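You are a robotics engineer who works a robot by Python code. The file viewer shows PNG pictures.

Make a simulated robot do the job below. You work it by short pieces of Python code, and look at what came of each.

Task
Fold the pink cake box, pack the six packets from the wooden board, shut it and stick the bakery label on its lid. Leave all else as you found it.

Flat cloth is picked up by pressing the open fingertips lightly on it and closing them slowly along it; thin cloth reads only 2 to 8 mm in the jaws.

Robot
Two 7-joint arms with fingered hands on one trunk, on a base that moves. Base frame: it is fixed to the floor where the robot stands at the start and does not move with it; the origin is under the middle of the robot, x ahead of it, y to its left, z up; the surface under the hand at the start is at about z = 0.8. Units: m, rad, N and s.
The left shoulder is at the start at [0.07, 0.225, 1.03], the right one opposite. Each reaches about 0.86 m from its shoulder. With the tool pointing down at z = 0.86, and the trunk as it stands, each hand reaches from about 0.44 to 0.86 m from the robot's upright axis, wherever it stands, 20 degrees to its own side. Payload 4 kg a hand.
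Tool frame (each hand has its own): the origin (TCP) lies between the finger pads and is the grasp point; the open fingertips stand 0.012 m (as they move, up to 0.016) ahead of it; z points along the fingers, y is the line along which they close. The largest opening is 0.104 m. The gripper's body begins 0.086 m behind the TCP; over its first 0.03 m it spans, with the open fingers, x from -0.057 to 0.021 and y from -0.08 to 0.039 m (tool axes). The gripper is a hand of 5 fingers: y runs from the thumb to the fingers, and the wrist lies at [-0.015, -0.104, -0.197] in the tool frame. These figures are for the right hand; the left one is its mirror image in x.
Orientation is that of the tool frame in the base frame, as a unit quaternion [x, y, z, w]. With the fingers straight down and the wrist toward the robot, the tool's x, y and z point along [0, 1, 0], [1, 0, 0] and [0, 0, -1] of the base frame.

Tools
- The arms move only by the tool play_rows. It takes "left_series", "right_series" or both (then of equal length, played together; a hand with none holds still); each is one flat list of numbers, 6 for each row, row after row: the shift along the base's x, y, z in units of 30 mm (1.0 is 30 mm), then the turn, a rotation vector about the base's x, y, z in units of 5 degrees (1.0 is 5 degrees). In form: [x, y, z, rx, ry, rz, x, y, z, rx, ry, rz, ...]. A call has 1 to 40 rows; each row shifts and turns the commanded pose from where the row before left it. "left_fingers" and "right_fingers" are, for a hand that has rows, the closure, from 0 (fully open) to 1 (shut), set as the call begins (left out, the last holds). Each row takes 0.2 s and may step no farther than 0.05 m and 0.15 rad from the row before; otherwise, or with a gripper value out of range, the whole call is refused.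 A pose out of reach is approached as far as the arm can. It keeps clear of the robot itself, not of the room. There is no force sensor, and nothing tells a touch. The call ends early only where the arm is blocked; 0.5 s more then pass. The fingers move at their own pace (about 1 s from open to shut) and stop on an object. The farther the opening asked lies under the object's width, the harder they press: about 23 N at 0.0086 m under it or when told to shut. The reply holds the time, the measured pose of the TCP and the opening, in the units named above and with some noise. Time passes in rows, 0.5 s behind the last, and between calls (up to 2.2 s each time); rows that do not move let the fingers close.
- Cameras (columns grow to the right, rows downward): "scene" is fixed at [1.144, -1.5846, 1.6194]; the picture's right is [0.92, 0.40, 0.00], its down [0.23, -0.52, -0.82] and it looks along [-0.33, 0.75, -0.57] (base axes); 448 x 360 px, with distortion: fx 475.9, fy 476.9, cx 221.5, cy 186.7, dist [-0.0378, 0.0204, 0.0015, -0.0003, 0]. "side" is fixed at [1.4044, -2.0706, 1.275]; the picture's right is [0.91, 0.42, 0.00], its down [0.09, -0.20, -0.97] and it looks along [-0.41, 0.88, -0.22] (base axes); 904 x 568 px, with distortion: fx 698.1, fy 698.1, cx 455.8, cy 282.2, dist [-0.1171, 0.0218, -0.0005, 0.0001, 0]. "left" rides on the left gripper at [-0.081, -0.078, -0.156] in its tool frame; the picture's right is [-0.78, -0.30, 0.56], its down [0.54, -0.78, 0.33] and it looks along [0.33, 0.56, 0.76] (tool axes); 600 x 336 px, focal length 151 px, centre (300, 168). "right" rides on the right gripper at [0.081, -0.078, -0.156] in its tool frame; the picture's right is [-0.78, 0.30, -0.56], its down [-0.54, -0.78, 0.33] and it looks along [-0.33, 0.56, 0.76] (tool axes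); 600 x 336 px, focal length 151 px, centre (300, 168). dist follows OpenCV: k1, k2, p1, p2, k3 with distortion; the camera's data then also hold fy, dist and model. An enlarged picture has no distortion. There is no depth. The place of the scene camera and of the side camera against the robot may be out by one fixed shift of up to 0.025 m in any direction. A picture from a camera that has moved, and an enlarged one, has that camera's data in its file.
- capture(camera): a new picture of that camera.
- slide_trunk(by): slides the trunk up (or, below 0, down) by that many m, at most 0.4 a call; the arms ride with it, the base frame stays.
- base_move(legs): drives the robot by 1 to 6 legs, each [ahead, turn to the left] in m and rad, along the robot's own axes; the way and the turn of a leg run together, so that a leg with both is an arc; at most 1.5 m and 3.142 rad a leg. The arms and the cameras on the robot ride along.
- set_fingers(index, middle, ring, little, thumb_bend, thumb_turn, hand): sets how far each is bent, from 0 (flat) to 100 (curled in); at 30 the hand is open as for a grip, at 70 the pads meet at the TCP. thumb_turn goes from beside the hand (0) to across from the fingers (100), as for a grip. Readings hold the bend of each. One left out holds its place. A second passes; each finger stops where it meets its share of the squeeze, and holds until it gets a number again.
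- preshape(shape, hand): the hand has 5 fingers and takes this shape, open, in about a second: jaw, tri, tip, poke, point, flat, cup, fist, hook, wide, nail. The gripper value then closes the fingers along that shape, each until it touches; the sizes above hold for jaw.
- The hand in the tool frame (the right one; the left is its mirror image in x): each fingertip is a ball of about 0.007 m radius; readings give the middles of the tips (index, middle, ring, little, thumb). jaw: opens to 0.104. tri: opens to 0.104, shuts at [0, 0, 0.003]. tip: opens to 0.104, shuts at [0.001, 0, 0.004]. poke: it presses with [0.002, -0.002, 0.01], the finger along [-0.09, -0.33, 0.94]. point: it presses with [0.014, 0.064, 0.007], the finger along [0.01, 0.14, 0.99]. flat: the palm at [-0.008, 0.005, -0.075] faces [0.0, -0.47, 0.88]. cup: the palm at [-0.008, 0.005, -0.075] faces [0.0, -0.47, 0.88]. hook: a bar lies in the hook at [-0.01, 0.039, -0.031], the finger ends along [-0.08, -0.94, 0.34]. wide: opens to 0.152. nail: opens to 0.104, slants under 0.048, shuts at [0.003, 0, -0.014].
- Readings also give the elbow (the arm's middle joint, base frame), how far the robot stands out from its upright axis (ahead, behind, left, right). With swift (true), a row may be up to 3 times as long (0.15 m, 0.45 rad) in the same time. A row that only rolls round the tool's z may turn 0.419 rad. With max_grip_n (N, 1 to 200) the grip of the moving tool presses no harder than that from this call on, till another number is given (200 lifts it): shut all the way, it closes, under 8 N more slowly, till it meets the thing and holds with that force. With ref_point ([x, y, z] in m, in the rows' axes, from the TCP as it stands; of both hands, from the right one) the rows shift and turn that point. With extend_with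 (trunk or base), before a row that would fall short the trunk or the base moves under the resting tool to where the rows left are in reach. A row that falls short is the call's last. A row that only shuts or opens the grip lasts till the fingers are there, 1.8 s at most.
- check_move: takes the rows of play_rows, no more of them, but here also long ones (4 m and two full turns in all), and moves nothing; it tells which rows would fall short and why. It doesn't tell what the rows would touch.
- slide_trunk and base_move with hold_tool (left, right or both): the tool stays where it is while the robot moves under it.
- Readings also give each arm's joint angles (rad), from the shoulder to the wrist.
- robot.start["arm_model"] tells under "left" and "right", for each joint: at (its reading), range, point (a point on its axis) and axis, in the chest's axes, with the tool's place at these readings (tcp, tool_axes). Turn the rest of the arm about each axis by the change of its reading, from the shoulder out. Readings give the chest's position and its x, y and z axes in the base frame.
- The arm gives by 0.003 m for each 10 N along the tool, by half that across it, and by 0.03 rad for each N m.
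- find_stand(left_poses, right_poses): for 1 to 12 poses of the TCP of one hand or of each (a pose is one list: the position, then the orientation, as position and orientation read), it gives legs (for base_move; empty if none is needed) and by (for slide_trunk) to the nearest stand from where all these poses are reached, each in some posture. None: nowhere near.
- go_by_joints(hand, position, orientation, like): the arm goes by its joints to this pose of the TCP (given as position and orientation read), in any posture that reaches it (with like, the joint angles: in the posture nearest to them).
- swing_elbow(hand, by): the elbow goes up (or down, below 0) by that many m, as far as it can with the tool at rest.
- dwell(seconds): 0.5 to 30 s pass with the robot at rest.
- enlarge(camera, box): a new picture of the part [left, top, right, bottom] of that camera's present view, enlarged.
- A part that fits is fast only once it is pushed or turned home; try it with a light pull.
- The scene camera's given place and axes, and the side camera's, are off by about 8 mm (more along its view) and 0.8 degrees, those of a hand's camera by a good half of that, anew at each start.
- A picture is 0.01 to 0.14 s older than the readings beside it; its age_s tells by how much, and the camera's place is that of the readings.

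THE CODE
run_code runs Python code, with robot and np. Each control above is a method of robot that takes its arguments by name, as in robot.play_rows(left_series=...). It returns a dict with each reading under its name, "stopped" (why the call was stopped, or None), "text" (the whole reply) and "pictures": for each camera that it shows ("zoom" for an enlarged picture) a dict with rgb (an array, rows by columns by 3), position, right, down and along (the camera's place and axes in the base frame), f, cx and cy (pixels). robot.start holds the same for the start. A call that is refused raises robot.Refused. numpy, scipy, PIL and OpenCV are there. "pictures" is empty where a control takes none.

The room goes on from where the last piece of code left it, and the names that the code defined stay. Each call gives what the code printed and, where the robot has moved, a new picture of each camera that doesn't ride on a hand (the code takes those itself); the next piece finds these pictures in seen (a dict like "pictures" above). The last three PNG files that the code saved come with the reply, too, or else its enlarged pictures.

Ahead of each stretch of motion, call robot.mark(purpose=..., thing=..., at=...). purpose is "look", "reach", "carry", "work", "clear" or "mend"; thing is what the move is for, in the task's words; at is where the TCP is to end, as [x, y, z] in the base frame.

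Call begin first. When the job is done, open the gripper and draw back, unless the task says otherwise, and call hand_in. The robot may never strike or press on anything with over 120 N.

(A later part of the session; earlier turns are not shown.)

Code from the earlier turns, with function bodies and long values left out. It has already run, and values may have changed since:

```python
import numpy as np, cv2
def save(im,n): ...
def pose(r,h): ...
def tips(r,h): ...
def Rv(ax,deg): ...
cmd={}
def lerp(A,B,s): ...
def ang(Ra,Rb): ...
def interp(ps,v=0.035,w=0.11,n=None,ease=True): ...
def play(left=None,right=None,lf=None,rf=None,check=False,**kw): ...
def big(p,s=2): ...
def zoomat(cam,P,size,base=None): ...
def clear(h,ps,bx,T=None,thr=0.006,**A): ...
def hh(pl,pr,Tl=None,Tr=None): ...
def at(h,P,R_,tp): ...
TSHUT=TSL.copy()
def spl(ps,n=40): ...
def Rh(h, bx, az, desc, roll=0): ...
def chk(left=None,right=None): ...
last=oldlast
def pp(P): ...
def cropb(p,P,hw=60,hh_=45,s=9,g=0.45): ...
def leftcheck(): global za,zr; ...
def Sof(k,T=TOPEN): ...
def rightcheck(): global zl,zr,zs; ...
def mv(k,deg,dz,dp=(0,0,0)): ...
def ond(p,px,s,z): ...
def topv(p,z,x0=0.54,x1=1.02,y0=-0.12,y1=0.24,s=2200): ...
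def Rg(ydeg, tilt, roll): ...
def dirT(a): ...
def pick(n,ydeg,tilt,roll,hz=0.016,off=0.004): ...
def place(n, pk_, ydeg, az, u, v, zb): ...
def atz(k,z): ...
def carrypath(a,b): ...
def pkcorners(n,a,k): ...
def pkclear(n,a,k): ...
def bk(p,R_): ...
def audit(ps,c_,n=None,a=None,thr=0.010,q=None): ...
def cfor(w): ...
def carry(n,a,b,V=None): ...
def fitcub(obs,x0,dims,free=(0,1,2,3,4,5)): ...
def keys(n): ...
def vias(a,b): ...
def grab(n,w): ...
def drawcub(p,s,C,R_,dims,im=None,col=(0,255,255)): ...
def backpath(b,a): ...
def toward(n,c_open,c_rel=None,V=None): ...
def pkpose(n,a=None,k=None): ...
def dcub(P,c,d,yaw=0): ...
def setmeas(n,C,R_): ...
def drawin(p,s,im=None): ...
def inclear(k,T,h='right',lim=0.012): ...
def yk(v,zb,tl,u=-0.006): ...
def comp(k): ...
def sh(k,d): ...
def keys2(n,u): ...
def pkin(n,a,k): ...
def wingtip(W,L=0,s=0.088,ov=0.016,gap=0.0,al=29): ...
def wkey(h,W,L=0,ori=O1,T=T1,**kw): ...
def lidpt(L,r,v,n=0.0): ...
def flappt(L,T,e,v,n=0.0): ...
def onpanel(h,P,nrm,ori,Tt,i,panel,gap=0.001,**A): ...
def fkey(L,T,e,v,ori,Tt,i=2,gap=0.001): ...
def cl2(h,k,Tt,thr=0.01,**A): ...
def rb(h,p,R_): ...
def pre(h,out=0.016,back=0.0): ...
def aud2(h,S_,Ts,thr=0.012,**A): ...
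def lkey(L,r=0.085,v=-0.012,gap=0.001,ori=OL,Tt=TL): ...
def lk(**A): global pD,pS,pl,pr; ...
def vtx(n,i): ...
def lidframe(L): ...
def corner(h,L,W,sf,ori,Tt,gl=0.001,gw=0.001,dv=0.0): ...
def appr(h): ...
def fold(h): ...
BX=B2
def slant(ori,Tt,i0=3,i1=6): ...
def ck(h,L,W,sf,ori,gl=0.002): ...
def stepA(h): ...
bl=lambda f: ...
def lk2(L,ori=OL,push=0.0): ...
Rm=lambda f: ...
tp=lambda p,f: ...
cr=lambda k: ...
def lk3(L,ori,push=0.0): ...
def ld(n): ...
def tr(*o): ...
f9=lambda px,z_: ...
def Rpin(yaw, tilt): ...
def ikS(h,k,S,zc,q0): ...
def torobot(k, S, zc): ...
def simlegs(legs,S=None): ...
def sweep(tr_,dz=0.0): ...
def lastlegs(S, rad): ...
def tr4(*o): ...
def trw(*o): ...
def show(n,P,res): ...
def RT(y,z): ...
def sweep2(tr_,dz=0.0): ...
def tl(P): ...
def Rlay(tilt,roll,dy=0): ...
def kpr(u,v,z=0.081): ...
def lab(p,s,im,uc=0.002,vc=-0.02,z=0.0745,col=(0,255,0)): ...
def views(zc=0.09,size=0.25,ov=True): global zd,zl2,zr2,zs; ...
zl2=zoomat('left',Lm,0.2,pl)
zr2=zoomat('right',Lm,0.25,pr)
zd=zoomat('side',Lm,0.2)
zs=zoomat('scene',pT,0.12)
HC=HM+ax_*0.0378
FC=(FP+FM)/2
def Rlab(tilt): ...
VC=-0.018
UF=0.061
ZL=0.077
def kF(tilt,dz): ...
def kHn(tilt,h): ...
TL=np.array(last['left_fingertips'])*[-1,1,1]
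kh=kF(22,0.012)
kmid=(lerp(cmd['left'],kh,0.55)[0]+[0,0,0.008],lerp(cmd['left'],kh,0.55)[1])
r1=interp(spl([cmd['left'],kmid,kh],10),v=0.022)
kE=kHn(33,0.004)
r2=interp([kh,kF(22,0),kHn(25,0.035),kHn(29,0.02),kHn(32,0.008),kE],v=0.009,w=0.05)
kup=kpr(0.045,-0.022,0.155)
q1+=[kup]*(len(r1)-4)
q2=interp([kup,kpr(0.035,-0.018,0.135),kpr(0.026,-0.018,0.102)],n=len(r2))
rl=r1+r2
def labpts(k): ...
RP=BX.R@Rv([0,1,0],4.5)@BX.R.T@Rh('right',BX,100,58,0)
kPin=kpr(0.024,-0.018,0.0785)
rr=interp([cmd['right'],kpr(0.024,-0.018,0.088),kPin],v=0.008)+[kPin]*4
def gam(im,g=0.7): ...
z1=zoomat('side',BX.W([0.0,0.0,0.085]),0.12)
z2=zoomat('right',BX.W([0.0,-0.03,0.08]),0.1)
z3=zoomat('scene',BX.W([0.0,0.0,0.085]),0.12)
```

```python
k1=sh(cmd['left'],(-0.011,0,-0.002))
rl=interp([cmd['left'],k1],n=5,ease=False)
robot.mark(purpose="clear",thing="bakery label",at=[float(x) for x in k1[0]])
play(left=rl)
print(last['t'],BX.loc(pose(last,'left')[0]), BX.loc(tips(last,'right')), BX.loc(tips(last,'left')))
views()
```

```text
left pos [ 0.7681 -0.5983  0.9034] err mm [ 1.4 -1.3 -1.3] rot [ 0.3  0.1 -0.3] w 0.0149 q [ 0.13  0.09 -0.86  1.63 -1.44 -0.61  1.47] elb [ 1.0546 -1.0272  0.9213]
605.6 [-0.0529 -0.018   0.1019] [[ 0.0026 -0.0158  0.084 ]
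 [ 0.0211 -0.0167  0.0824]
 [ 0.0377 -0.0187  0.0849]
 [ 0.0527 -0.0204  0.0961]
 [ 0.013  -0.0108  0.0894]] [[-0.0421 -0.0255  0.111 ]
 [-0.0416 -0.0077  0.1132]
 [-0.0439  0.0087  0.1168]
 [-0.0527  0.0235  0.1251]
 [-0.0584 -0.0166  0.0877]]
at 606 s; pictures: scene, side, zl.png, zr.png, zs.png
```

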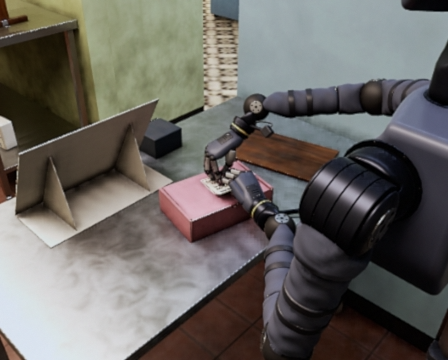

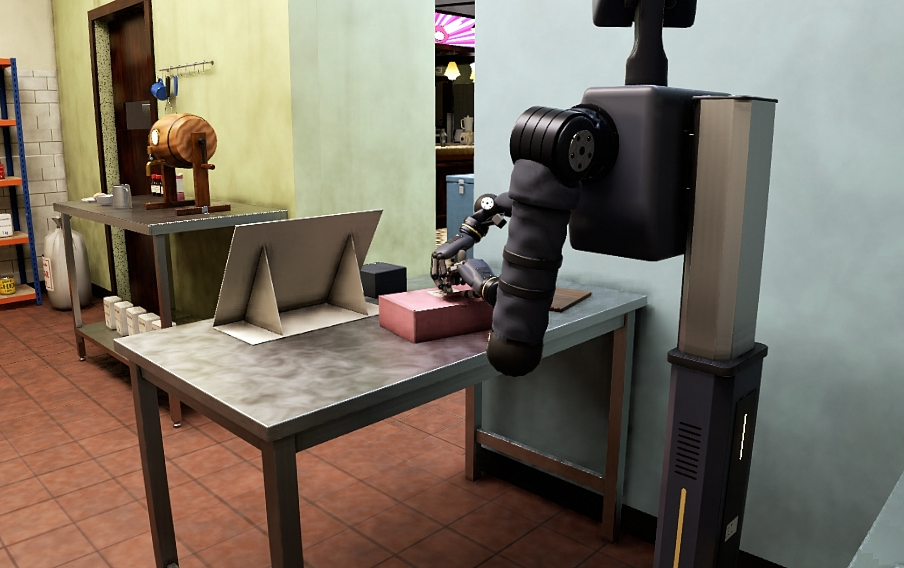

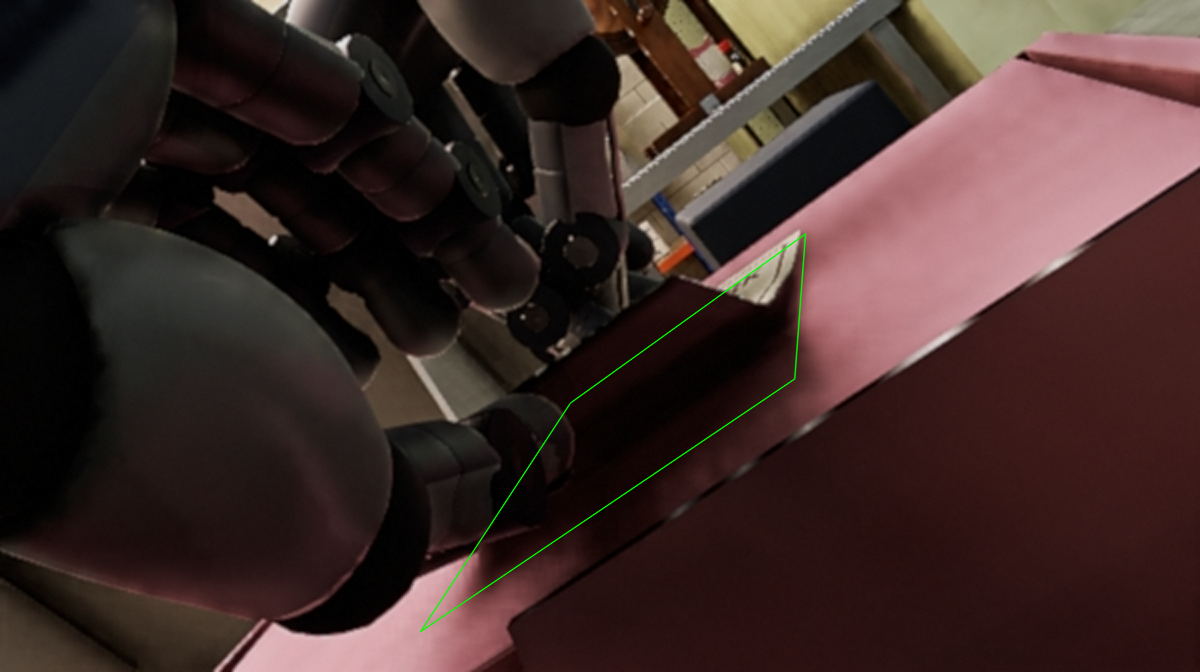

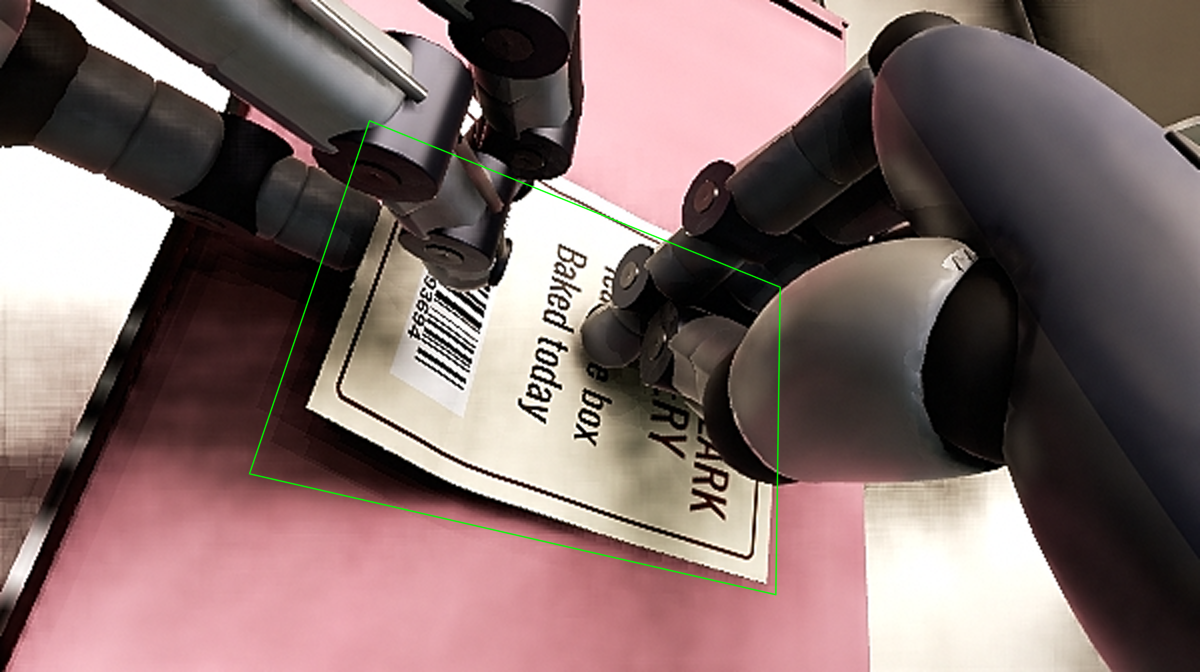

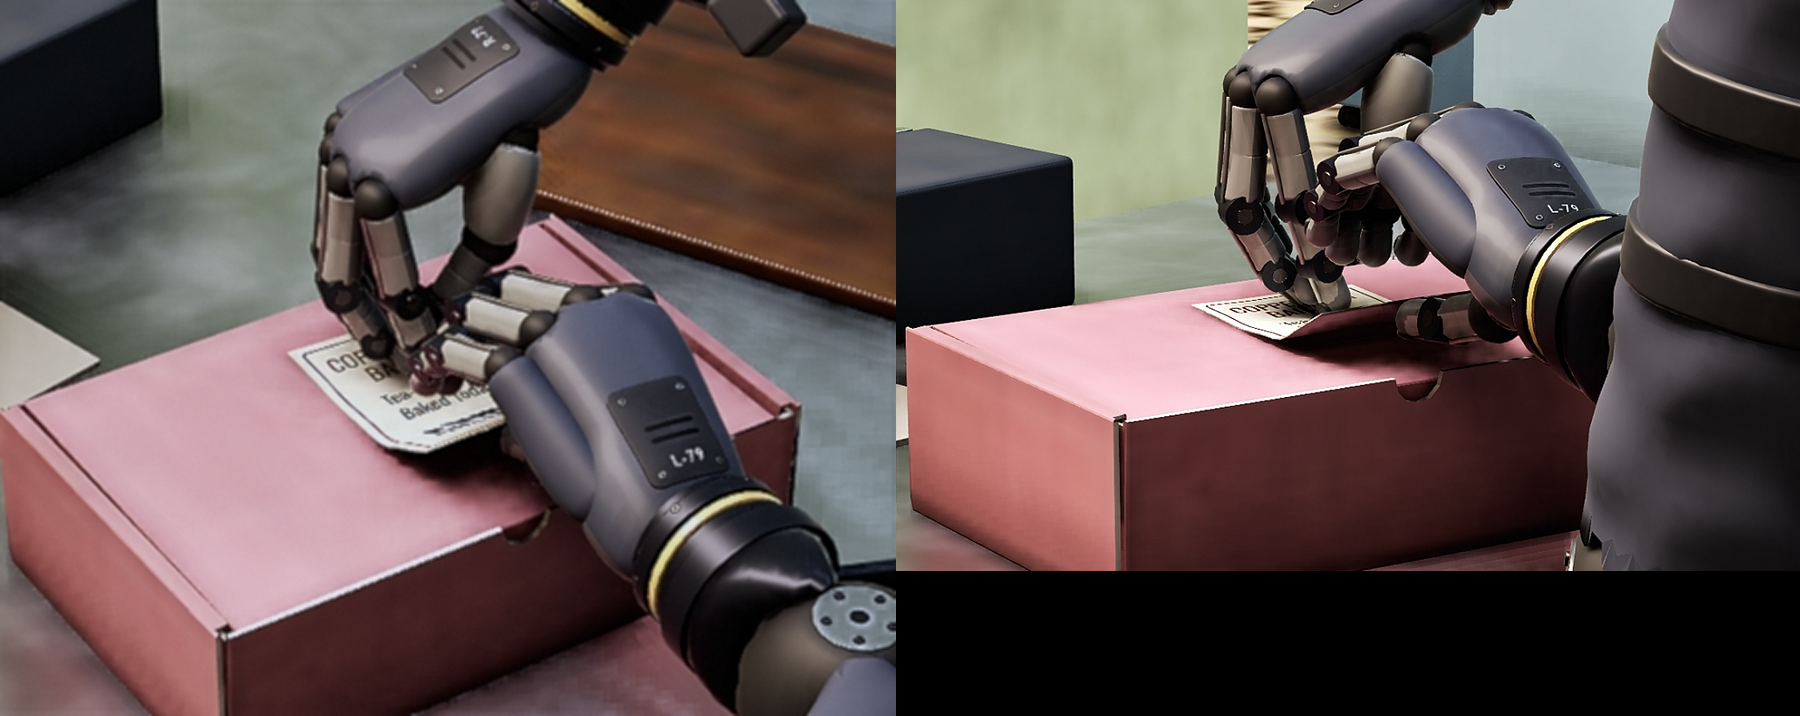

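```python
k1=sh(cmd['left'],(-0.018,0,0.001))
rl=interp([cmd['left'],k1],n=6,ease=False)
print([clear('left',k,BX,TL,0.006) for k in rl[::2]])
robot.mark(purpose="clear",thing="bakery label",at=[float(x) for x in k1[0]])
play(left=rl)
print(last['t'],BX.loc(pose(last,'left')[0]), BX.loc(tips(last,'right')), BX.loc(tips(last,'left')))
views()
```

```text
[{}, {}, {}]
left pos [ 0.7822 -0.6073  0.9068] err mm [ 0.3 -0.6  1.1] rot [ 0.3  0.  -0.4] w 0.0149 q [ 0.09  0.11 -0.87  1.68 -1.44 -0.63  1.45] elb [ 1.0583 -1.038   0.9215]
607.4 [-0.0696 -0.018   0.1053] [[ 0.0025 -0.0159  0.084 ]
 [ 0.0211 -0.0168  0.0824]
 [ 0.0376 -0.0188  0.0849]
 [ 0.0526 -0.0204  0.0961]
 [ 0.0129 -0.0109  0.0894]] [[-0.0588 -0.0256  0.1144]
 [-0.0583 -0.0077  0.1166]
 [-0.0606  0.0087  0.1202]
 [-0.0694  0.0235  0.1285]
 [-0.0751 -0.0167  0.0911]]
at 607 s; pictures: scene, side, zl.png, zr.png, zs.png
```

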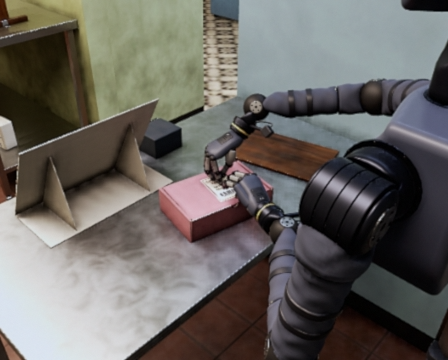

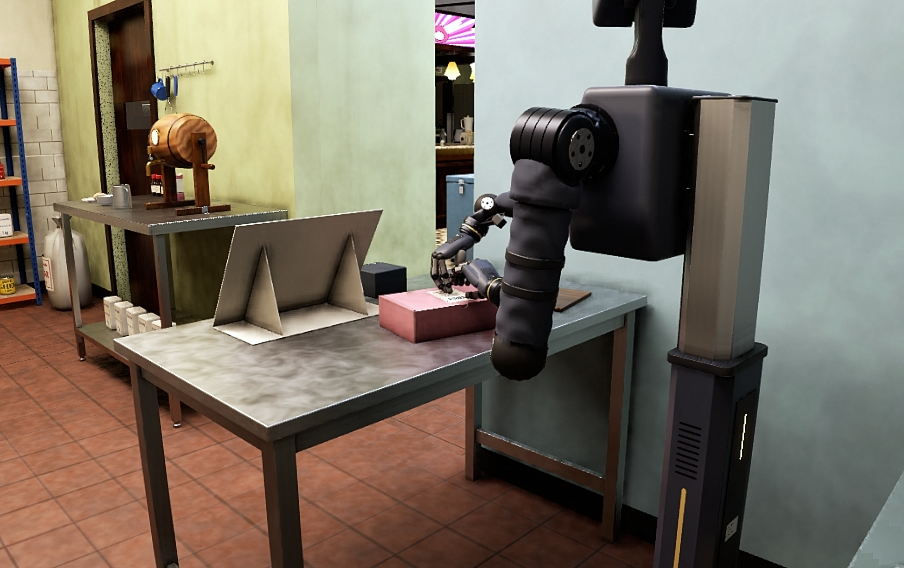

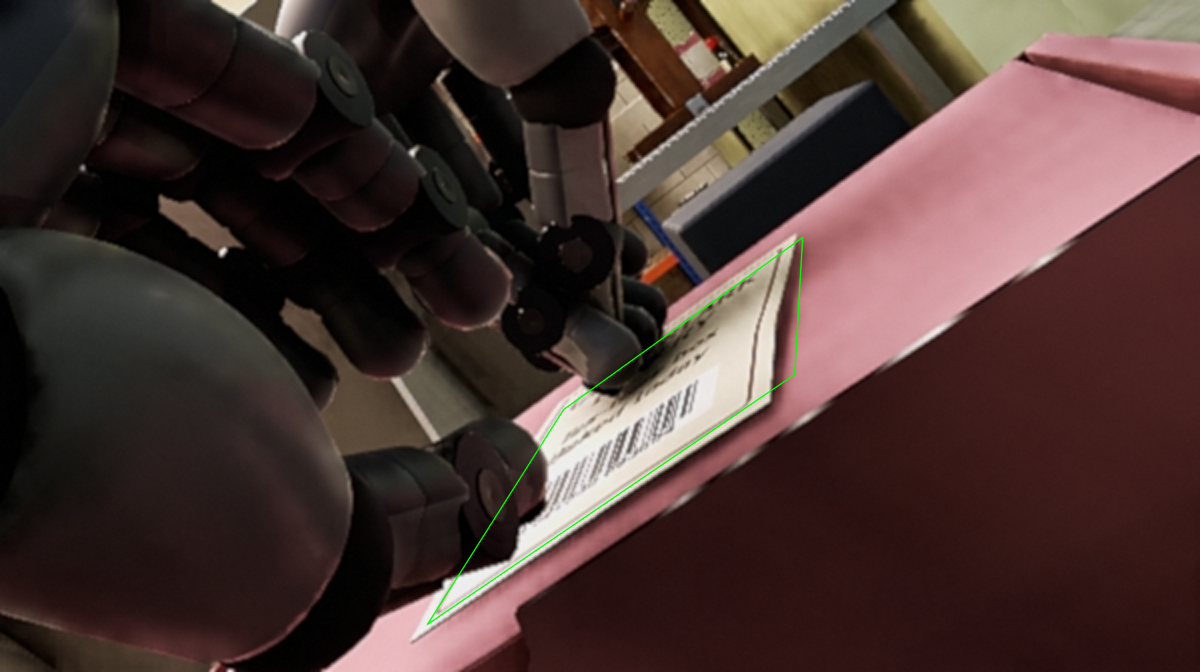

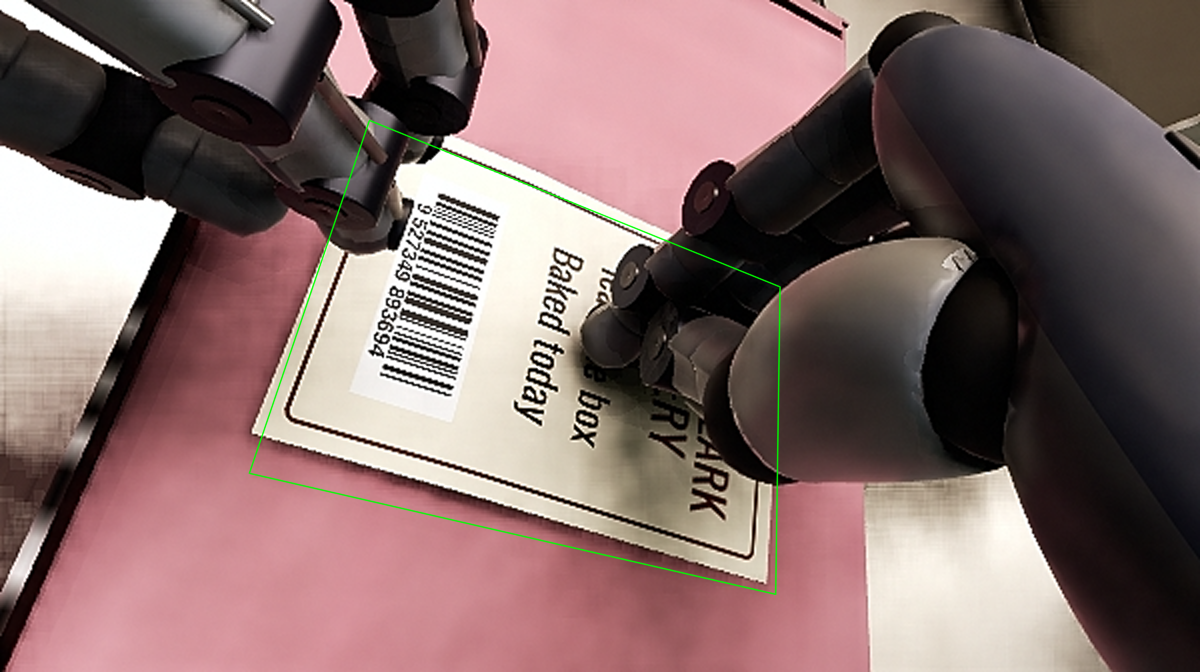

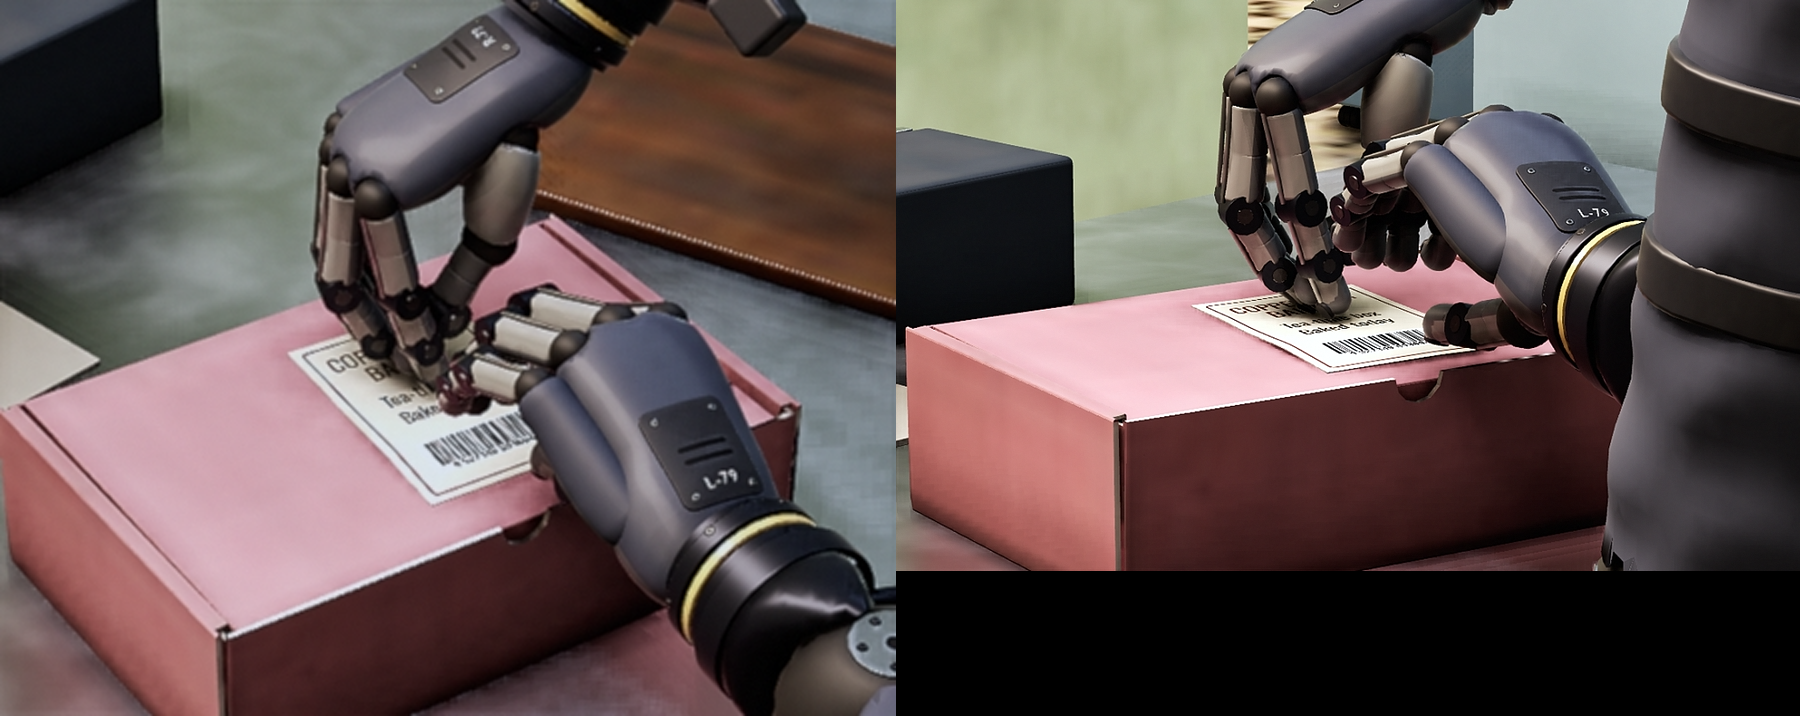

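```python
T6=np.array([[0.0065,0.0283,0.0036],[-0.0107,0.0281,0.005],[-0.0277,0.0277,0.0004],[-0.0424,0.0298,-0.0117],[-0.0004,-0.0288,0.003]])
n_=np.cross(T6[0]-T6[1],T6[0]-T6[4]); n_/=np.linalg.norm(n_); n_*=np.sign(n_[2]); print(n_)
Rt=RT([0,1,0],n_)            # tripod frame in tool axes
RQ=BX.R@Rv([0,1,0],-0.8)@RT(Rv([0,0,1],4)@[0,1,0],[0,0,-1])@Rt.T
C6=np.array([(T6[0]+T6[1])/2,T6[4]]).mean(0)
def ktri(u,z,v=-0.017): return at('right',BX.W([u,v,z]),RQ,C6)
k_=ktri(-0.036,0.082); print(BX.loc(k_[0]+T6@k_[1].T), np.degrees(ang(RQ,RP)))
kLb=(BX.W([-0.165,0.03,0.15]),Rlay(28,3,1))
l1=interp(spl([cmd['left'],sh(cmd['left'],(-0.035,0.005,0.012)),kLb],8),v=0.028)
kU=sh(cmd['right'],(-0.004,0,0.018))
r1=[cmd['right']]*(len(l1)-2)+interp([cmd['right'],kU],n=2,ease=False)
r2=interp(spl([kU,ktri(-0.02,0.098),ktri(-0.036,0.090)],8),v=0.016)+interp([ktri(-0.036,0.090),ktri(-0.036,0.0765)],n=2,ease=False)+[ktri(-0.036,0.0765)]*2
print(len(l1),len(r2),chk(l1+[kLb]*len(r2),r1+r2),hh(kLb,ktri(-0.036,0.08),TL,T6),clear('right',ktri(-0.036,0.082),BX,T6,0.012))
robot.mark(purpose="clear",thing="bakery label",at=[float(x) for x in kLb[0]])
play(left=l1,right=r1)
zB=zoomat('right',BX.W([0,-0.02,0.08]),0.2); zB2=zoomat('side',BX.W([0,-0.02,0.08]),0.2)
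robot.mark(purpose="work",thing="bakery label",at=[float(x) for x in r2[-1][0]])
play(right=r2,rf=0.6)
print(last['t'],BX.loc(tips(last,'right')),last['right_fingertips'])
views(ov=False)
```

```text
[ 0.0813 -0.0203  0.9965]
[[-0.0457  0.011   0.0819]
 [-0.0285  0.012   0.0821]
 [-0.012   0.0126  0.0883]
 [ 0.0013  0.0154  0.1018]
 [-0.0349 -0.0455  0.082 ]] 17.21796338354601
6 9 every row is in reach (81, 'f0tip', 'f0') {'L:thtip': 1, 'L:f1tip': 1, 'L:f2tip': 7, 'L:f0tip': 1}
left pos [ 0.8352 -0.7003  0.952 ] err mm [-1.4 -1.1  0.5] rot [ 0.2 -0.3 -0.3] w 0.0149 q [-0.13  0.35 -0.88  2.05 -1.54 -0.7   1.52] elb [ 1.0997 -1.1364  0.9317]
right pos [ 0.7165 -0.5655  0.9024] err mm [-0.7 -0.2  1.1] rot [-0.1  0.4 -0.2] w 0.0001 q [ 1.16  0.55 -1.38  1.27  1.71 -0.87 -0.64] elb [ 1.0692 -0.37    1.1352]
right pos [ 0.7552 -0.5903  0.887 ] err mm [0.6 0.7 5.5] rot [ 0.1  0.1 -0.1] w 0.0409 q [ 1.13  0.6  -1.42  1.48  1.57 -0.84 -0.74] elb [ 1.0834 -0.3645  1.1298]
611.0 [[-0.0453  0.0104  0.082 ]
 [-0.0281  0.0115  0.0831]
 [-0.0115  0.0125  0.0886]
 [ 0.0012  0.0146  0.1018]
 [-0.0353 -0.0462  0.0817]] [[0.006, 0.0286, 0.0035], [-0.0113, 0.0285, 0.0041], [-0.0284, 0.0285, 0.0002], [-0.0424, 0.0299, -0.0116], [-0.0001, -0.0286, 0.0033]]
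at 611 s; pictures: scene, side, zl.png, zr.png, zs.png
```

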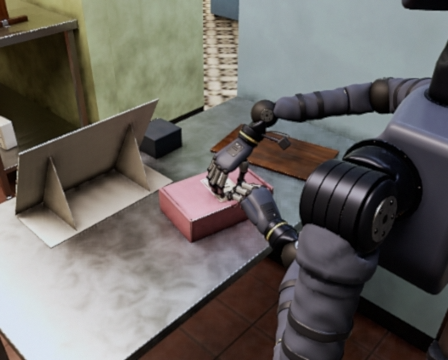

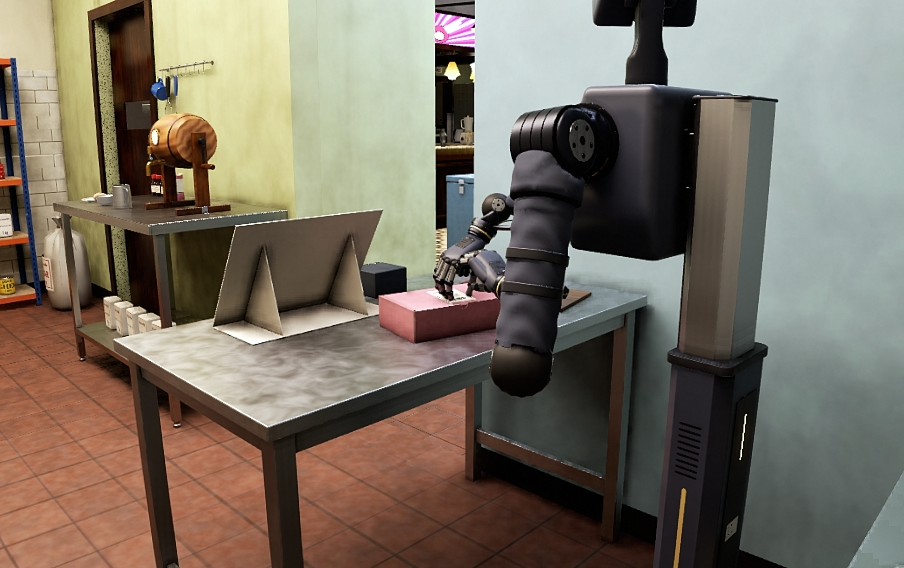

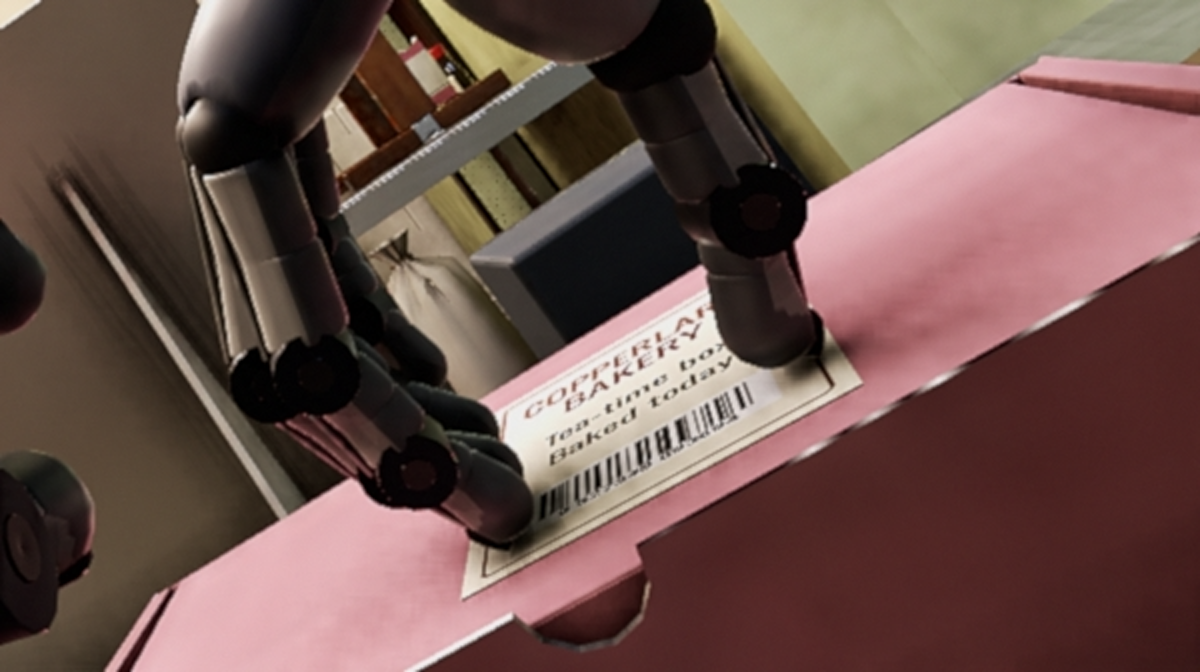

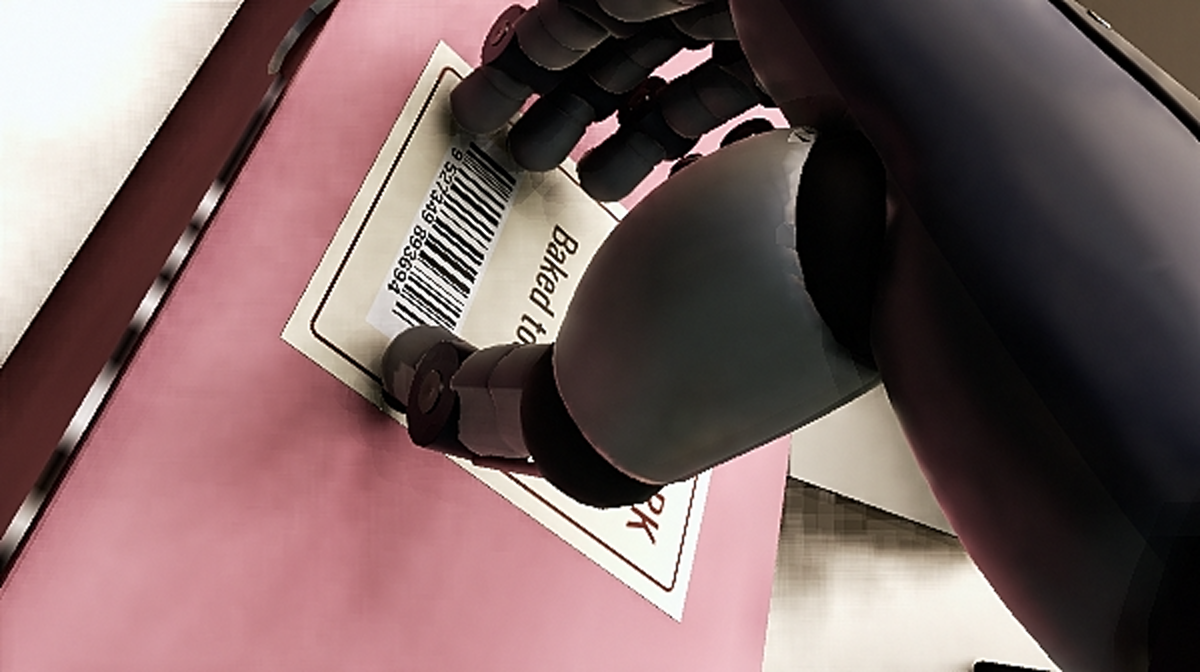

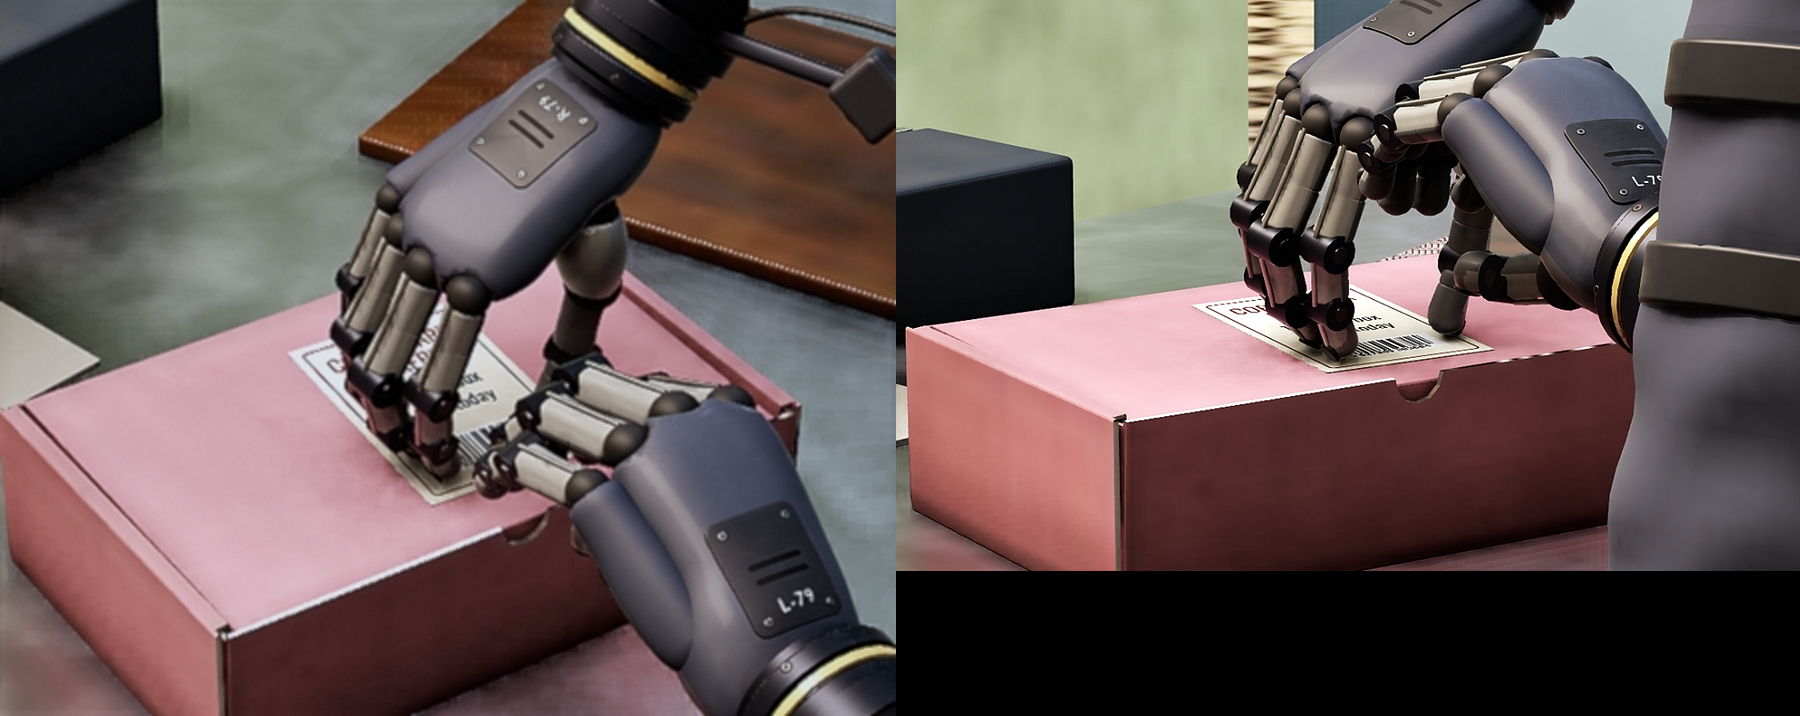

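```python
def hop(u0,u1,z1): return [ktri(u0+0.001,0.086),ktri(u0+0.35*(u1-u0),0.094),ktri(u0+0.8*(u1-u0),0.094),ktri(u1,0.087),ktri(u1,0.080),ktri(u1,z1),ktri(u1,z1),ktri(u1,z1)]
r1=hop(-0.036,0.003,0.077); r2=hop(0.003,0.042,0.0778)
print(chk(right=r1+r2))
robot.mark(purpose="work",thing="bakery label",at=[float(x) for x in r2[-1][0]])
play(right=r1+r2)
print(last['t'],BX.loc(tips(last,'right')))
views(ov=False)
```

```text
every row is in reach
right pos [ 0.6895 -0.5493  0.8899] err mm [ 0.6 -0.4  7.1] rot [ 0.2  0.  -0.2] w 0.0419 q [ 1.16  0.44 -1.34  1.07  1.73 -0.96 -1.04] elb [ 1.0434 -0.3956  1.1297]
614.2 [[ 0.0322  0.0114  0.0848]
 [ 0.0494  0.0124  0.0859]
 [ 0.0661  0.0134  0.0914]
 [ 0.0787  0.0154  0.1045]
 [ 0.042  -0.0453  0.0846]]
at 614 s; pictures: scene, side, zl.png, zr.png, zs.png
```

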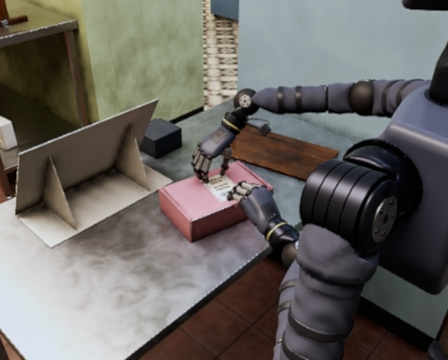

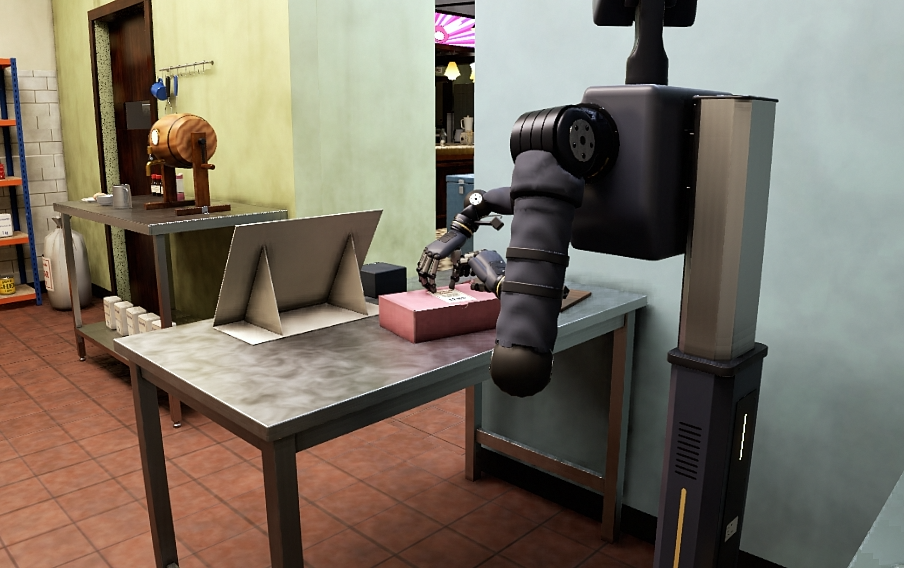

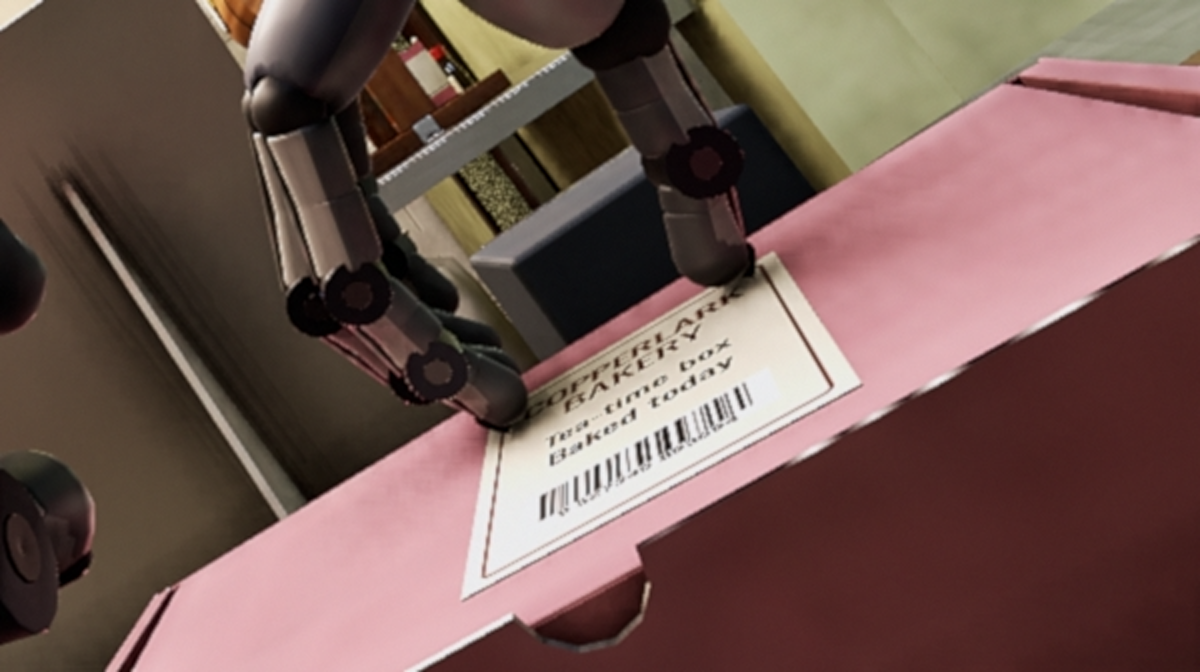

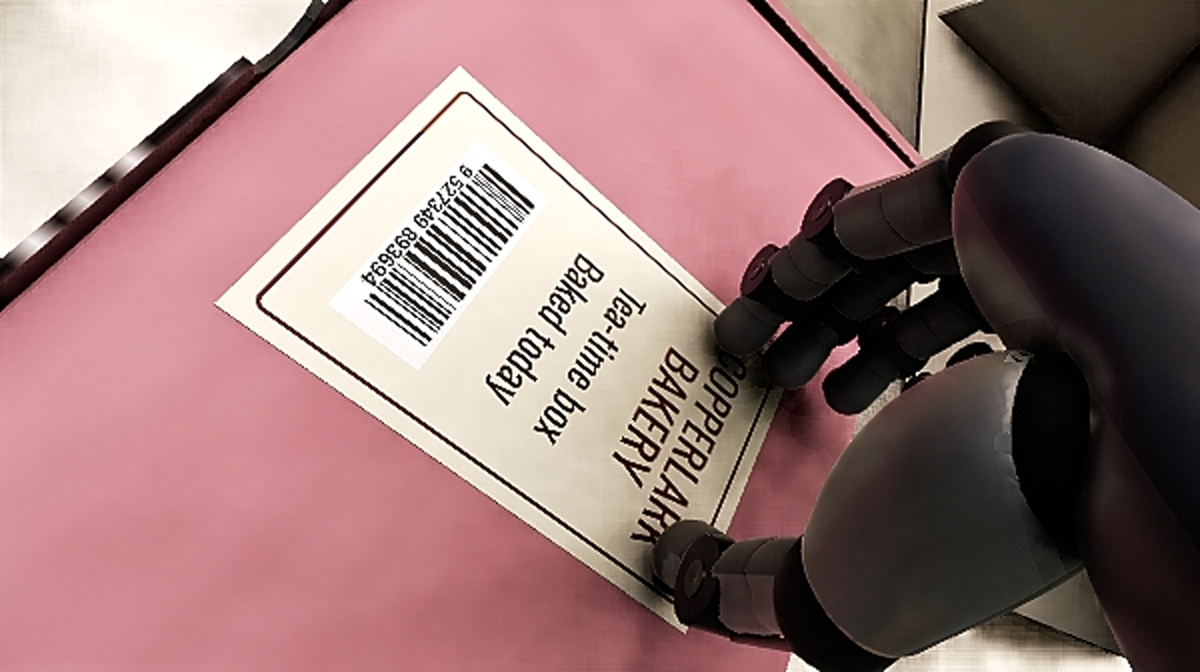

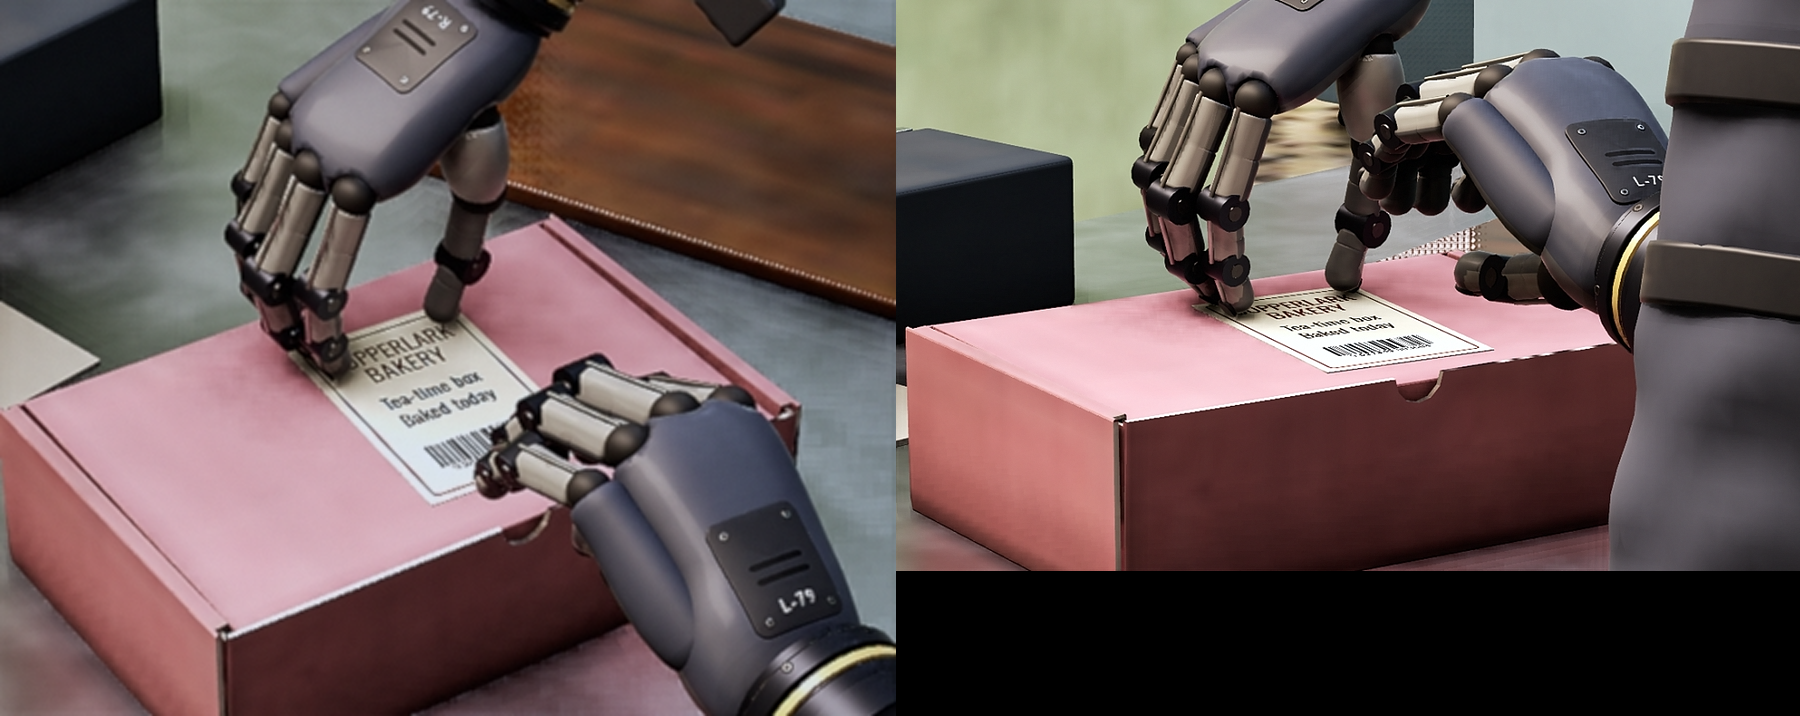

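```python
bxl=[300,190,460,280]
c0=zoomat('left',BX.W([0,-0.02,0.08]),0.25); p0=pose(last,'left')
r1=[ktri(0.042,0.0818),ktri(0.040,0.0818),ktri(0.037,0.0817),ktri(0.034,0.0816)]
robot.mark(purpose="work",thing="bakery label",at=[float(x) for x in r1[-1][0]])
play(right=r1)
print(last['t'],BX.loc(tips(last,'right')))
c1=zoomat('left',BX.W([0,-0.02,0.08]),0.25); c2=zoomat('right',BX.W([0,-0.02,0.08]),0.25)
g0=cv2.cvtColor(big(c0,2),cv2.COLOR_RGB2GRAY); g1=cv2.cvtColor(big(c1,2),cv2.COLOR_RGB2GRAY)
save(np.dstack([g0,g1,g1]),'zl'); save(big(c2,2),'zr')
zs1=zoomat('scene',BX.W([0,-0.02,0.09]),0.35); g0=cv2.cvtColor(big(zs,2),cv2.COLOR_RGB2GRAY); g1=cv2.cvtColor(big(zs1,2),cv2.COLOR_RGB2GRAY); save(np.dstack([g0,g1,g1]),'zs')
```

```text
right pos [ 0.6944 -0.5518  0.8899] err mm [-1.3  1.4  3.3] rot [-0.   0.2 -0.1] w 0.0384 q [ 1.17  0.46 -1.37  1.13  1.74 -0.93 -1.01] elb [ 1.0513 -0.3858  1.1367]
615.3 [[ 0.0266  0.0108  0.0849]
 [ 0.0439  0.0119  0.086 ]
 [ 0.0605  0.0129  0.0916]
 [ 0.0732  0.0149  0.1047]
 [ 0.0377 -0.0453  0.0831]]
at 615 s; pictures: scene, side, zl.png, zr.png, zs.png
```

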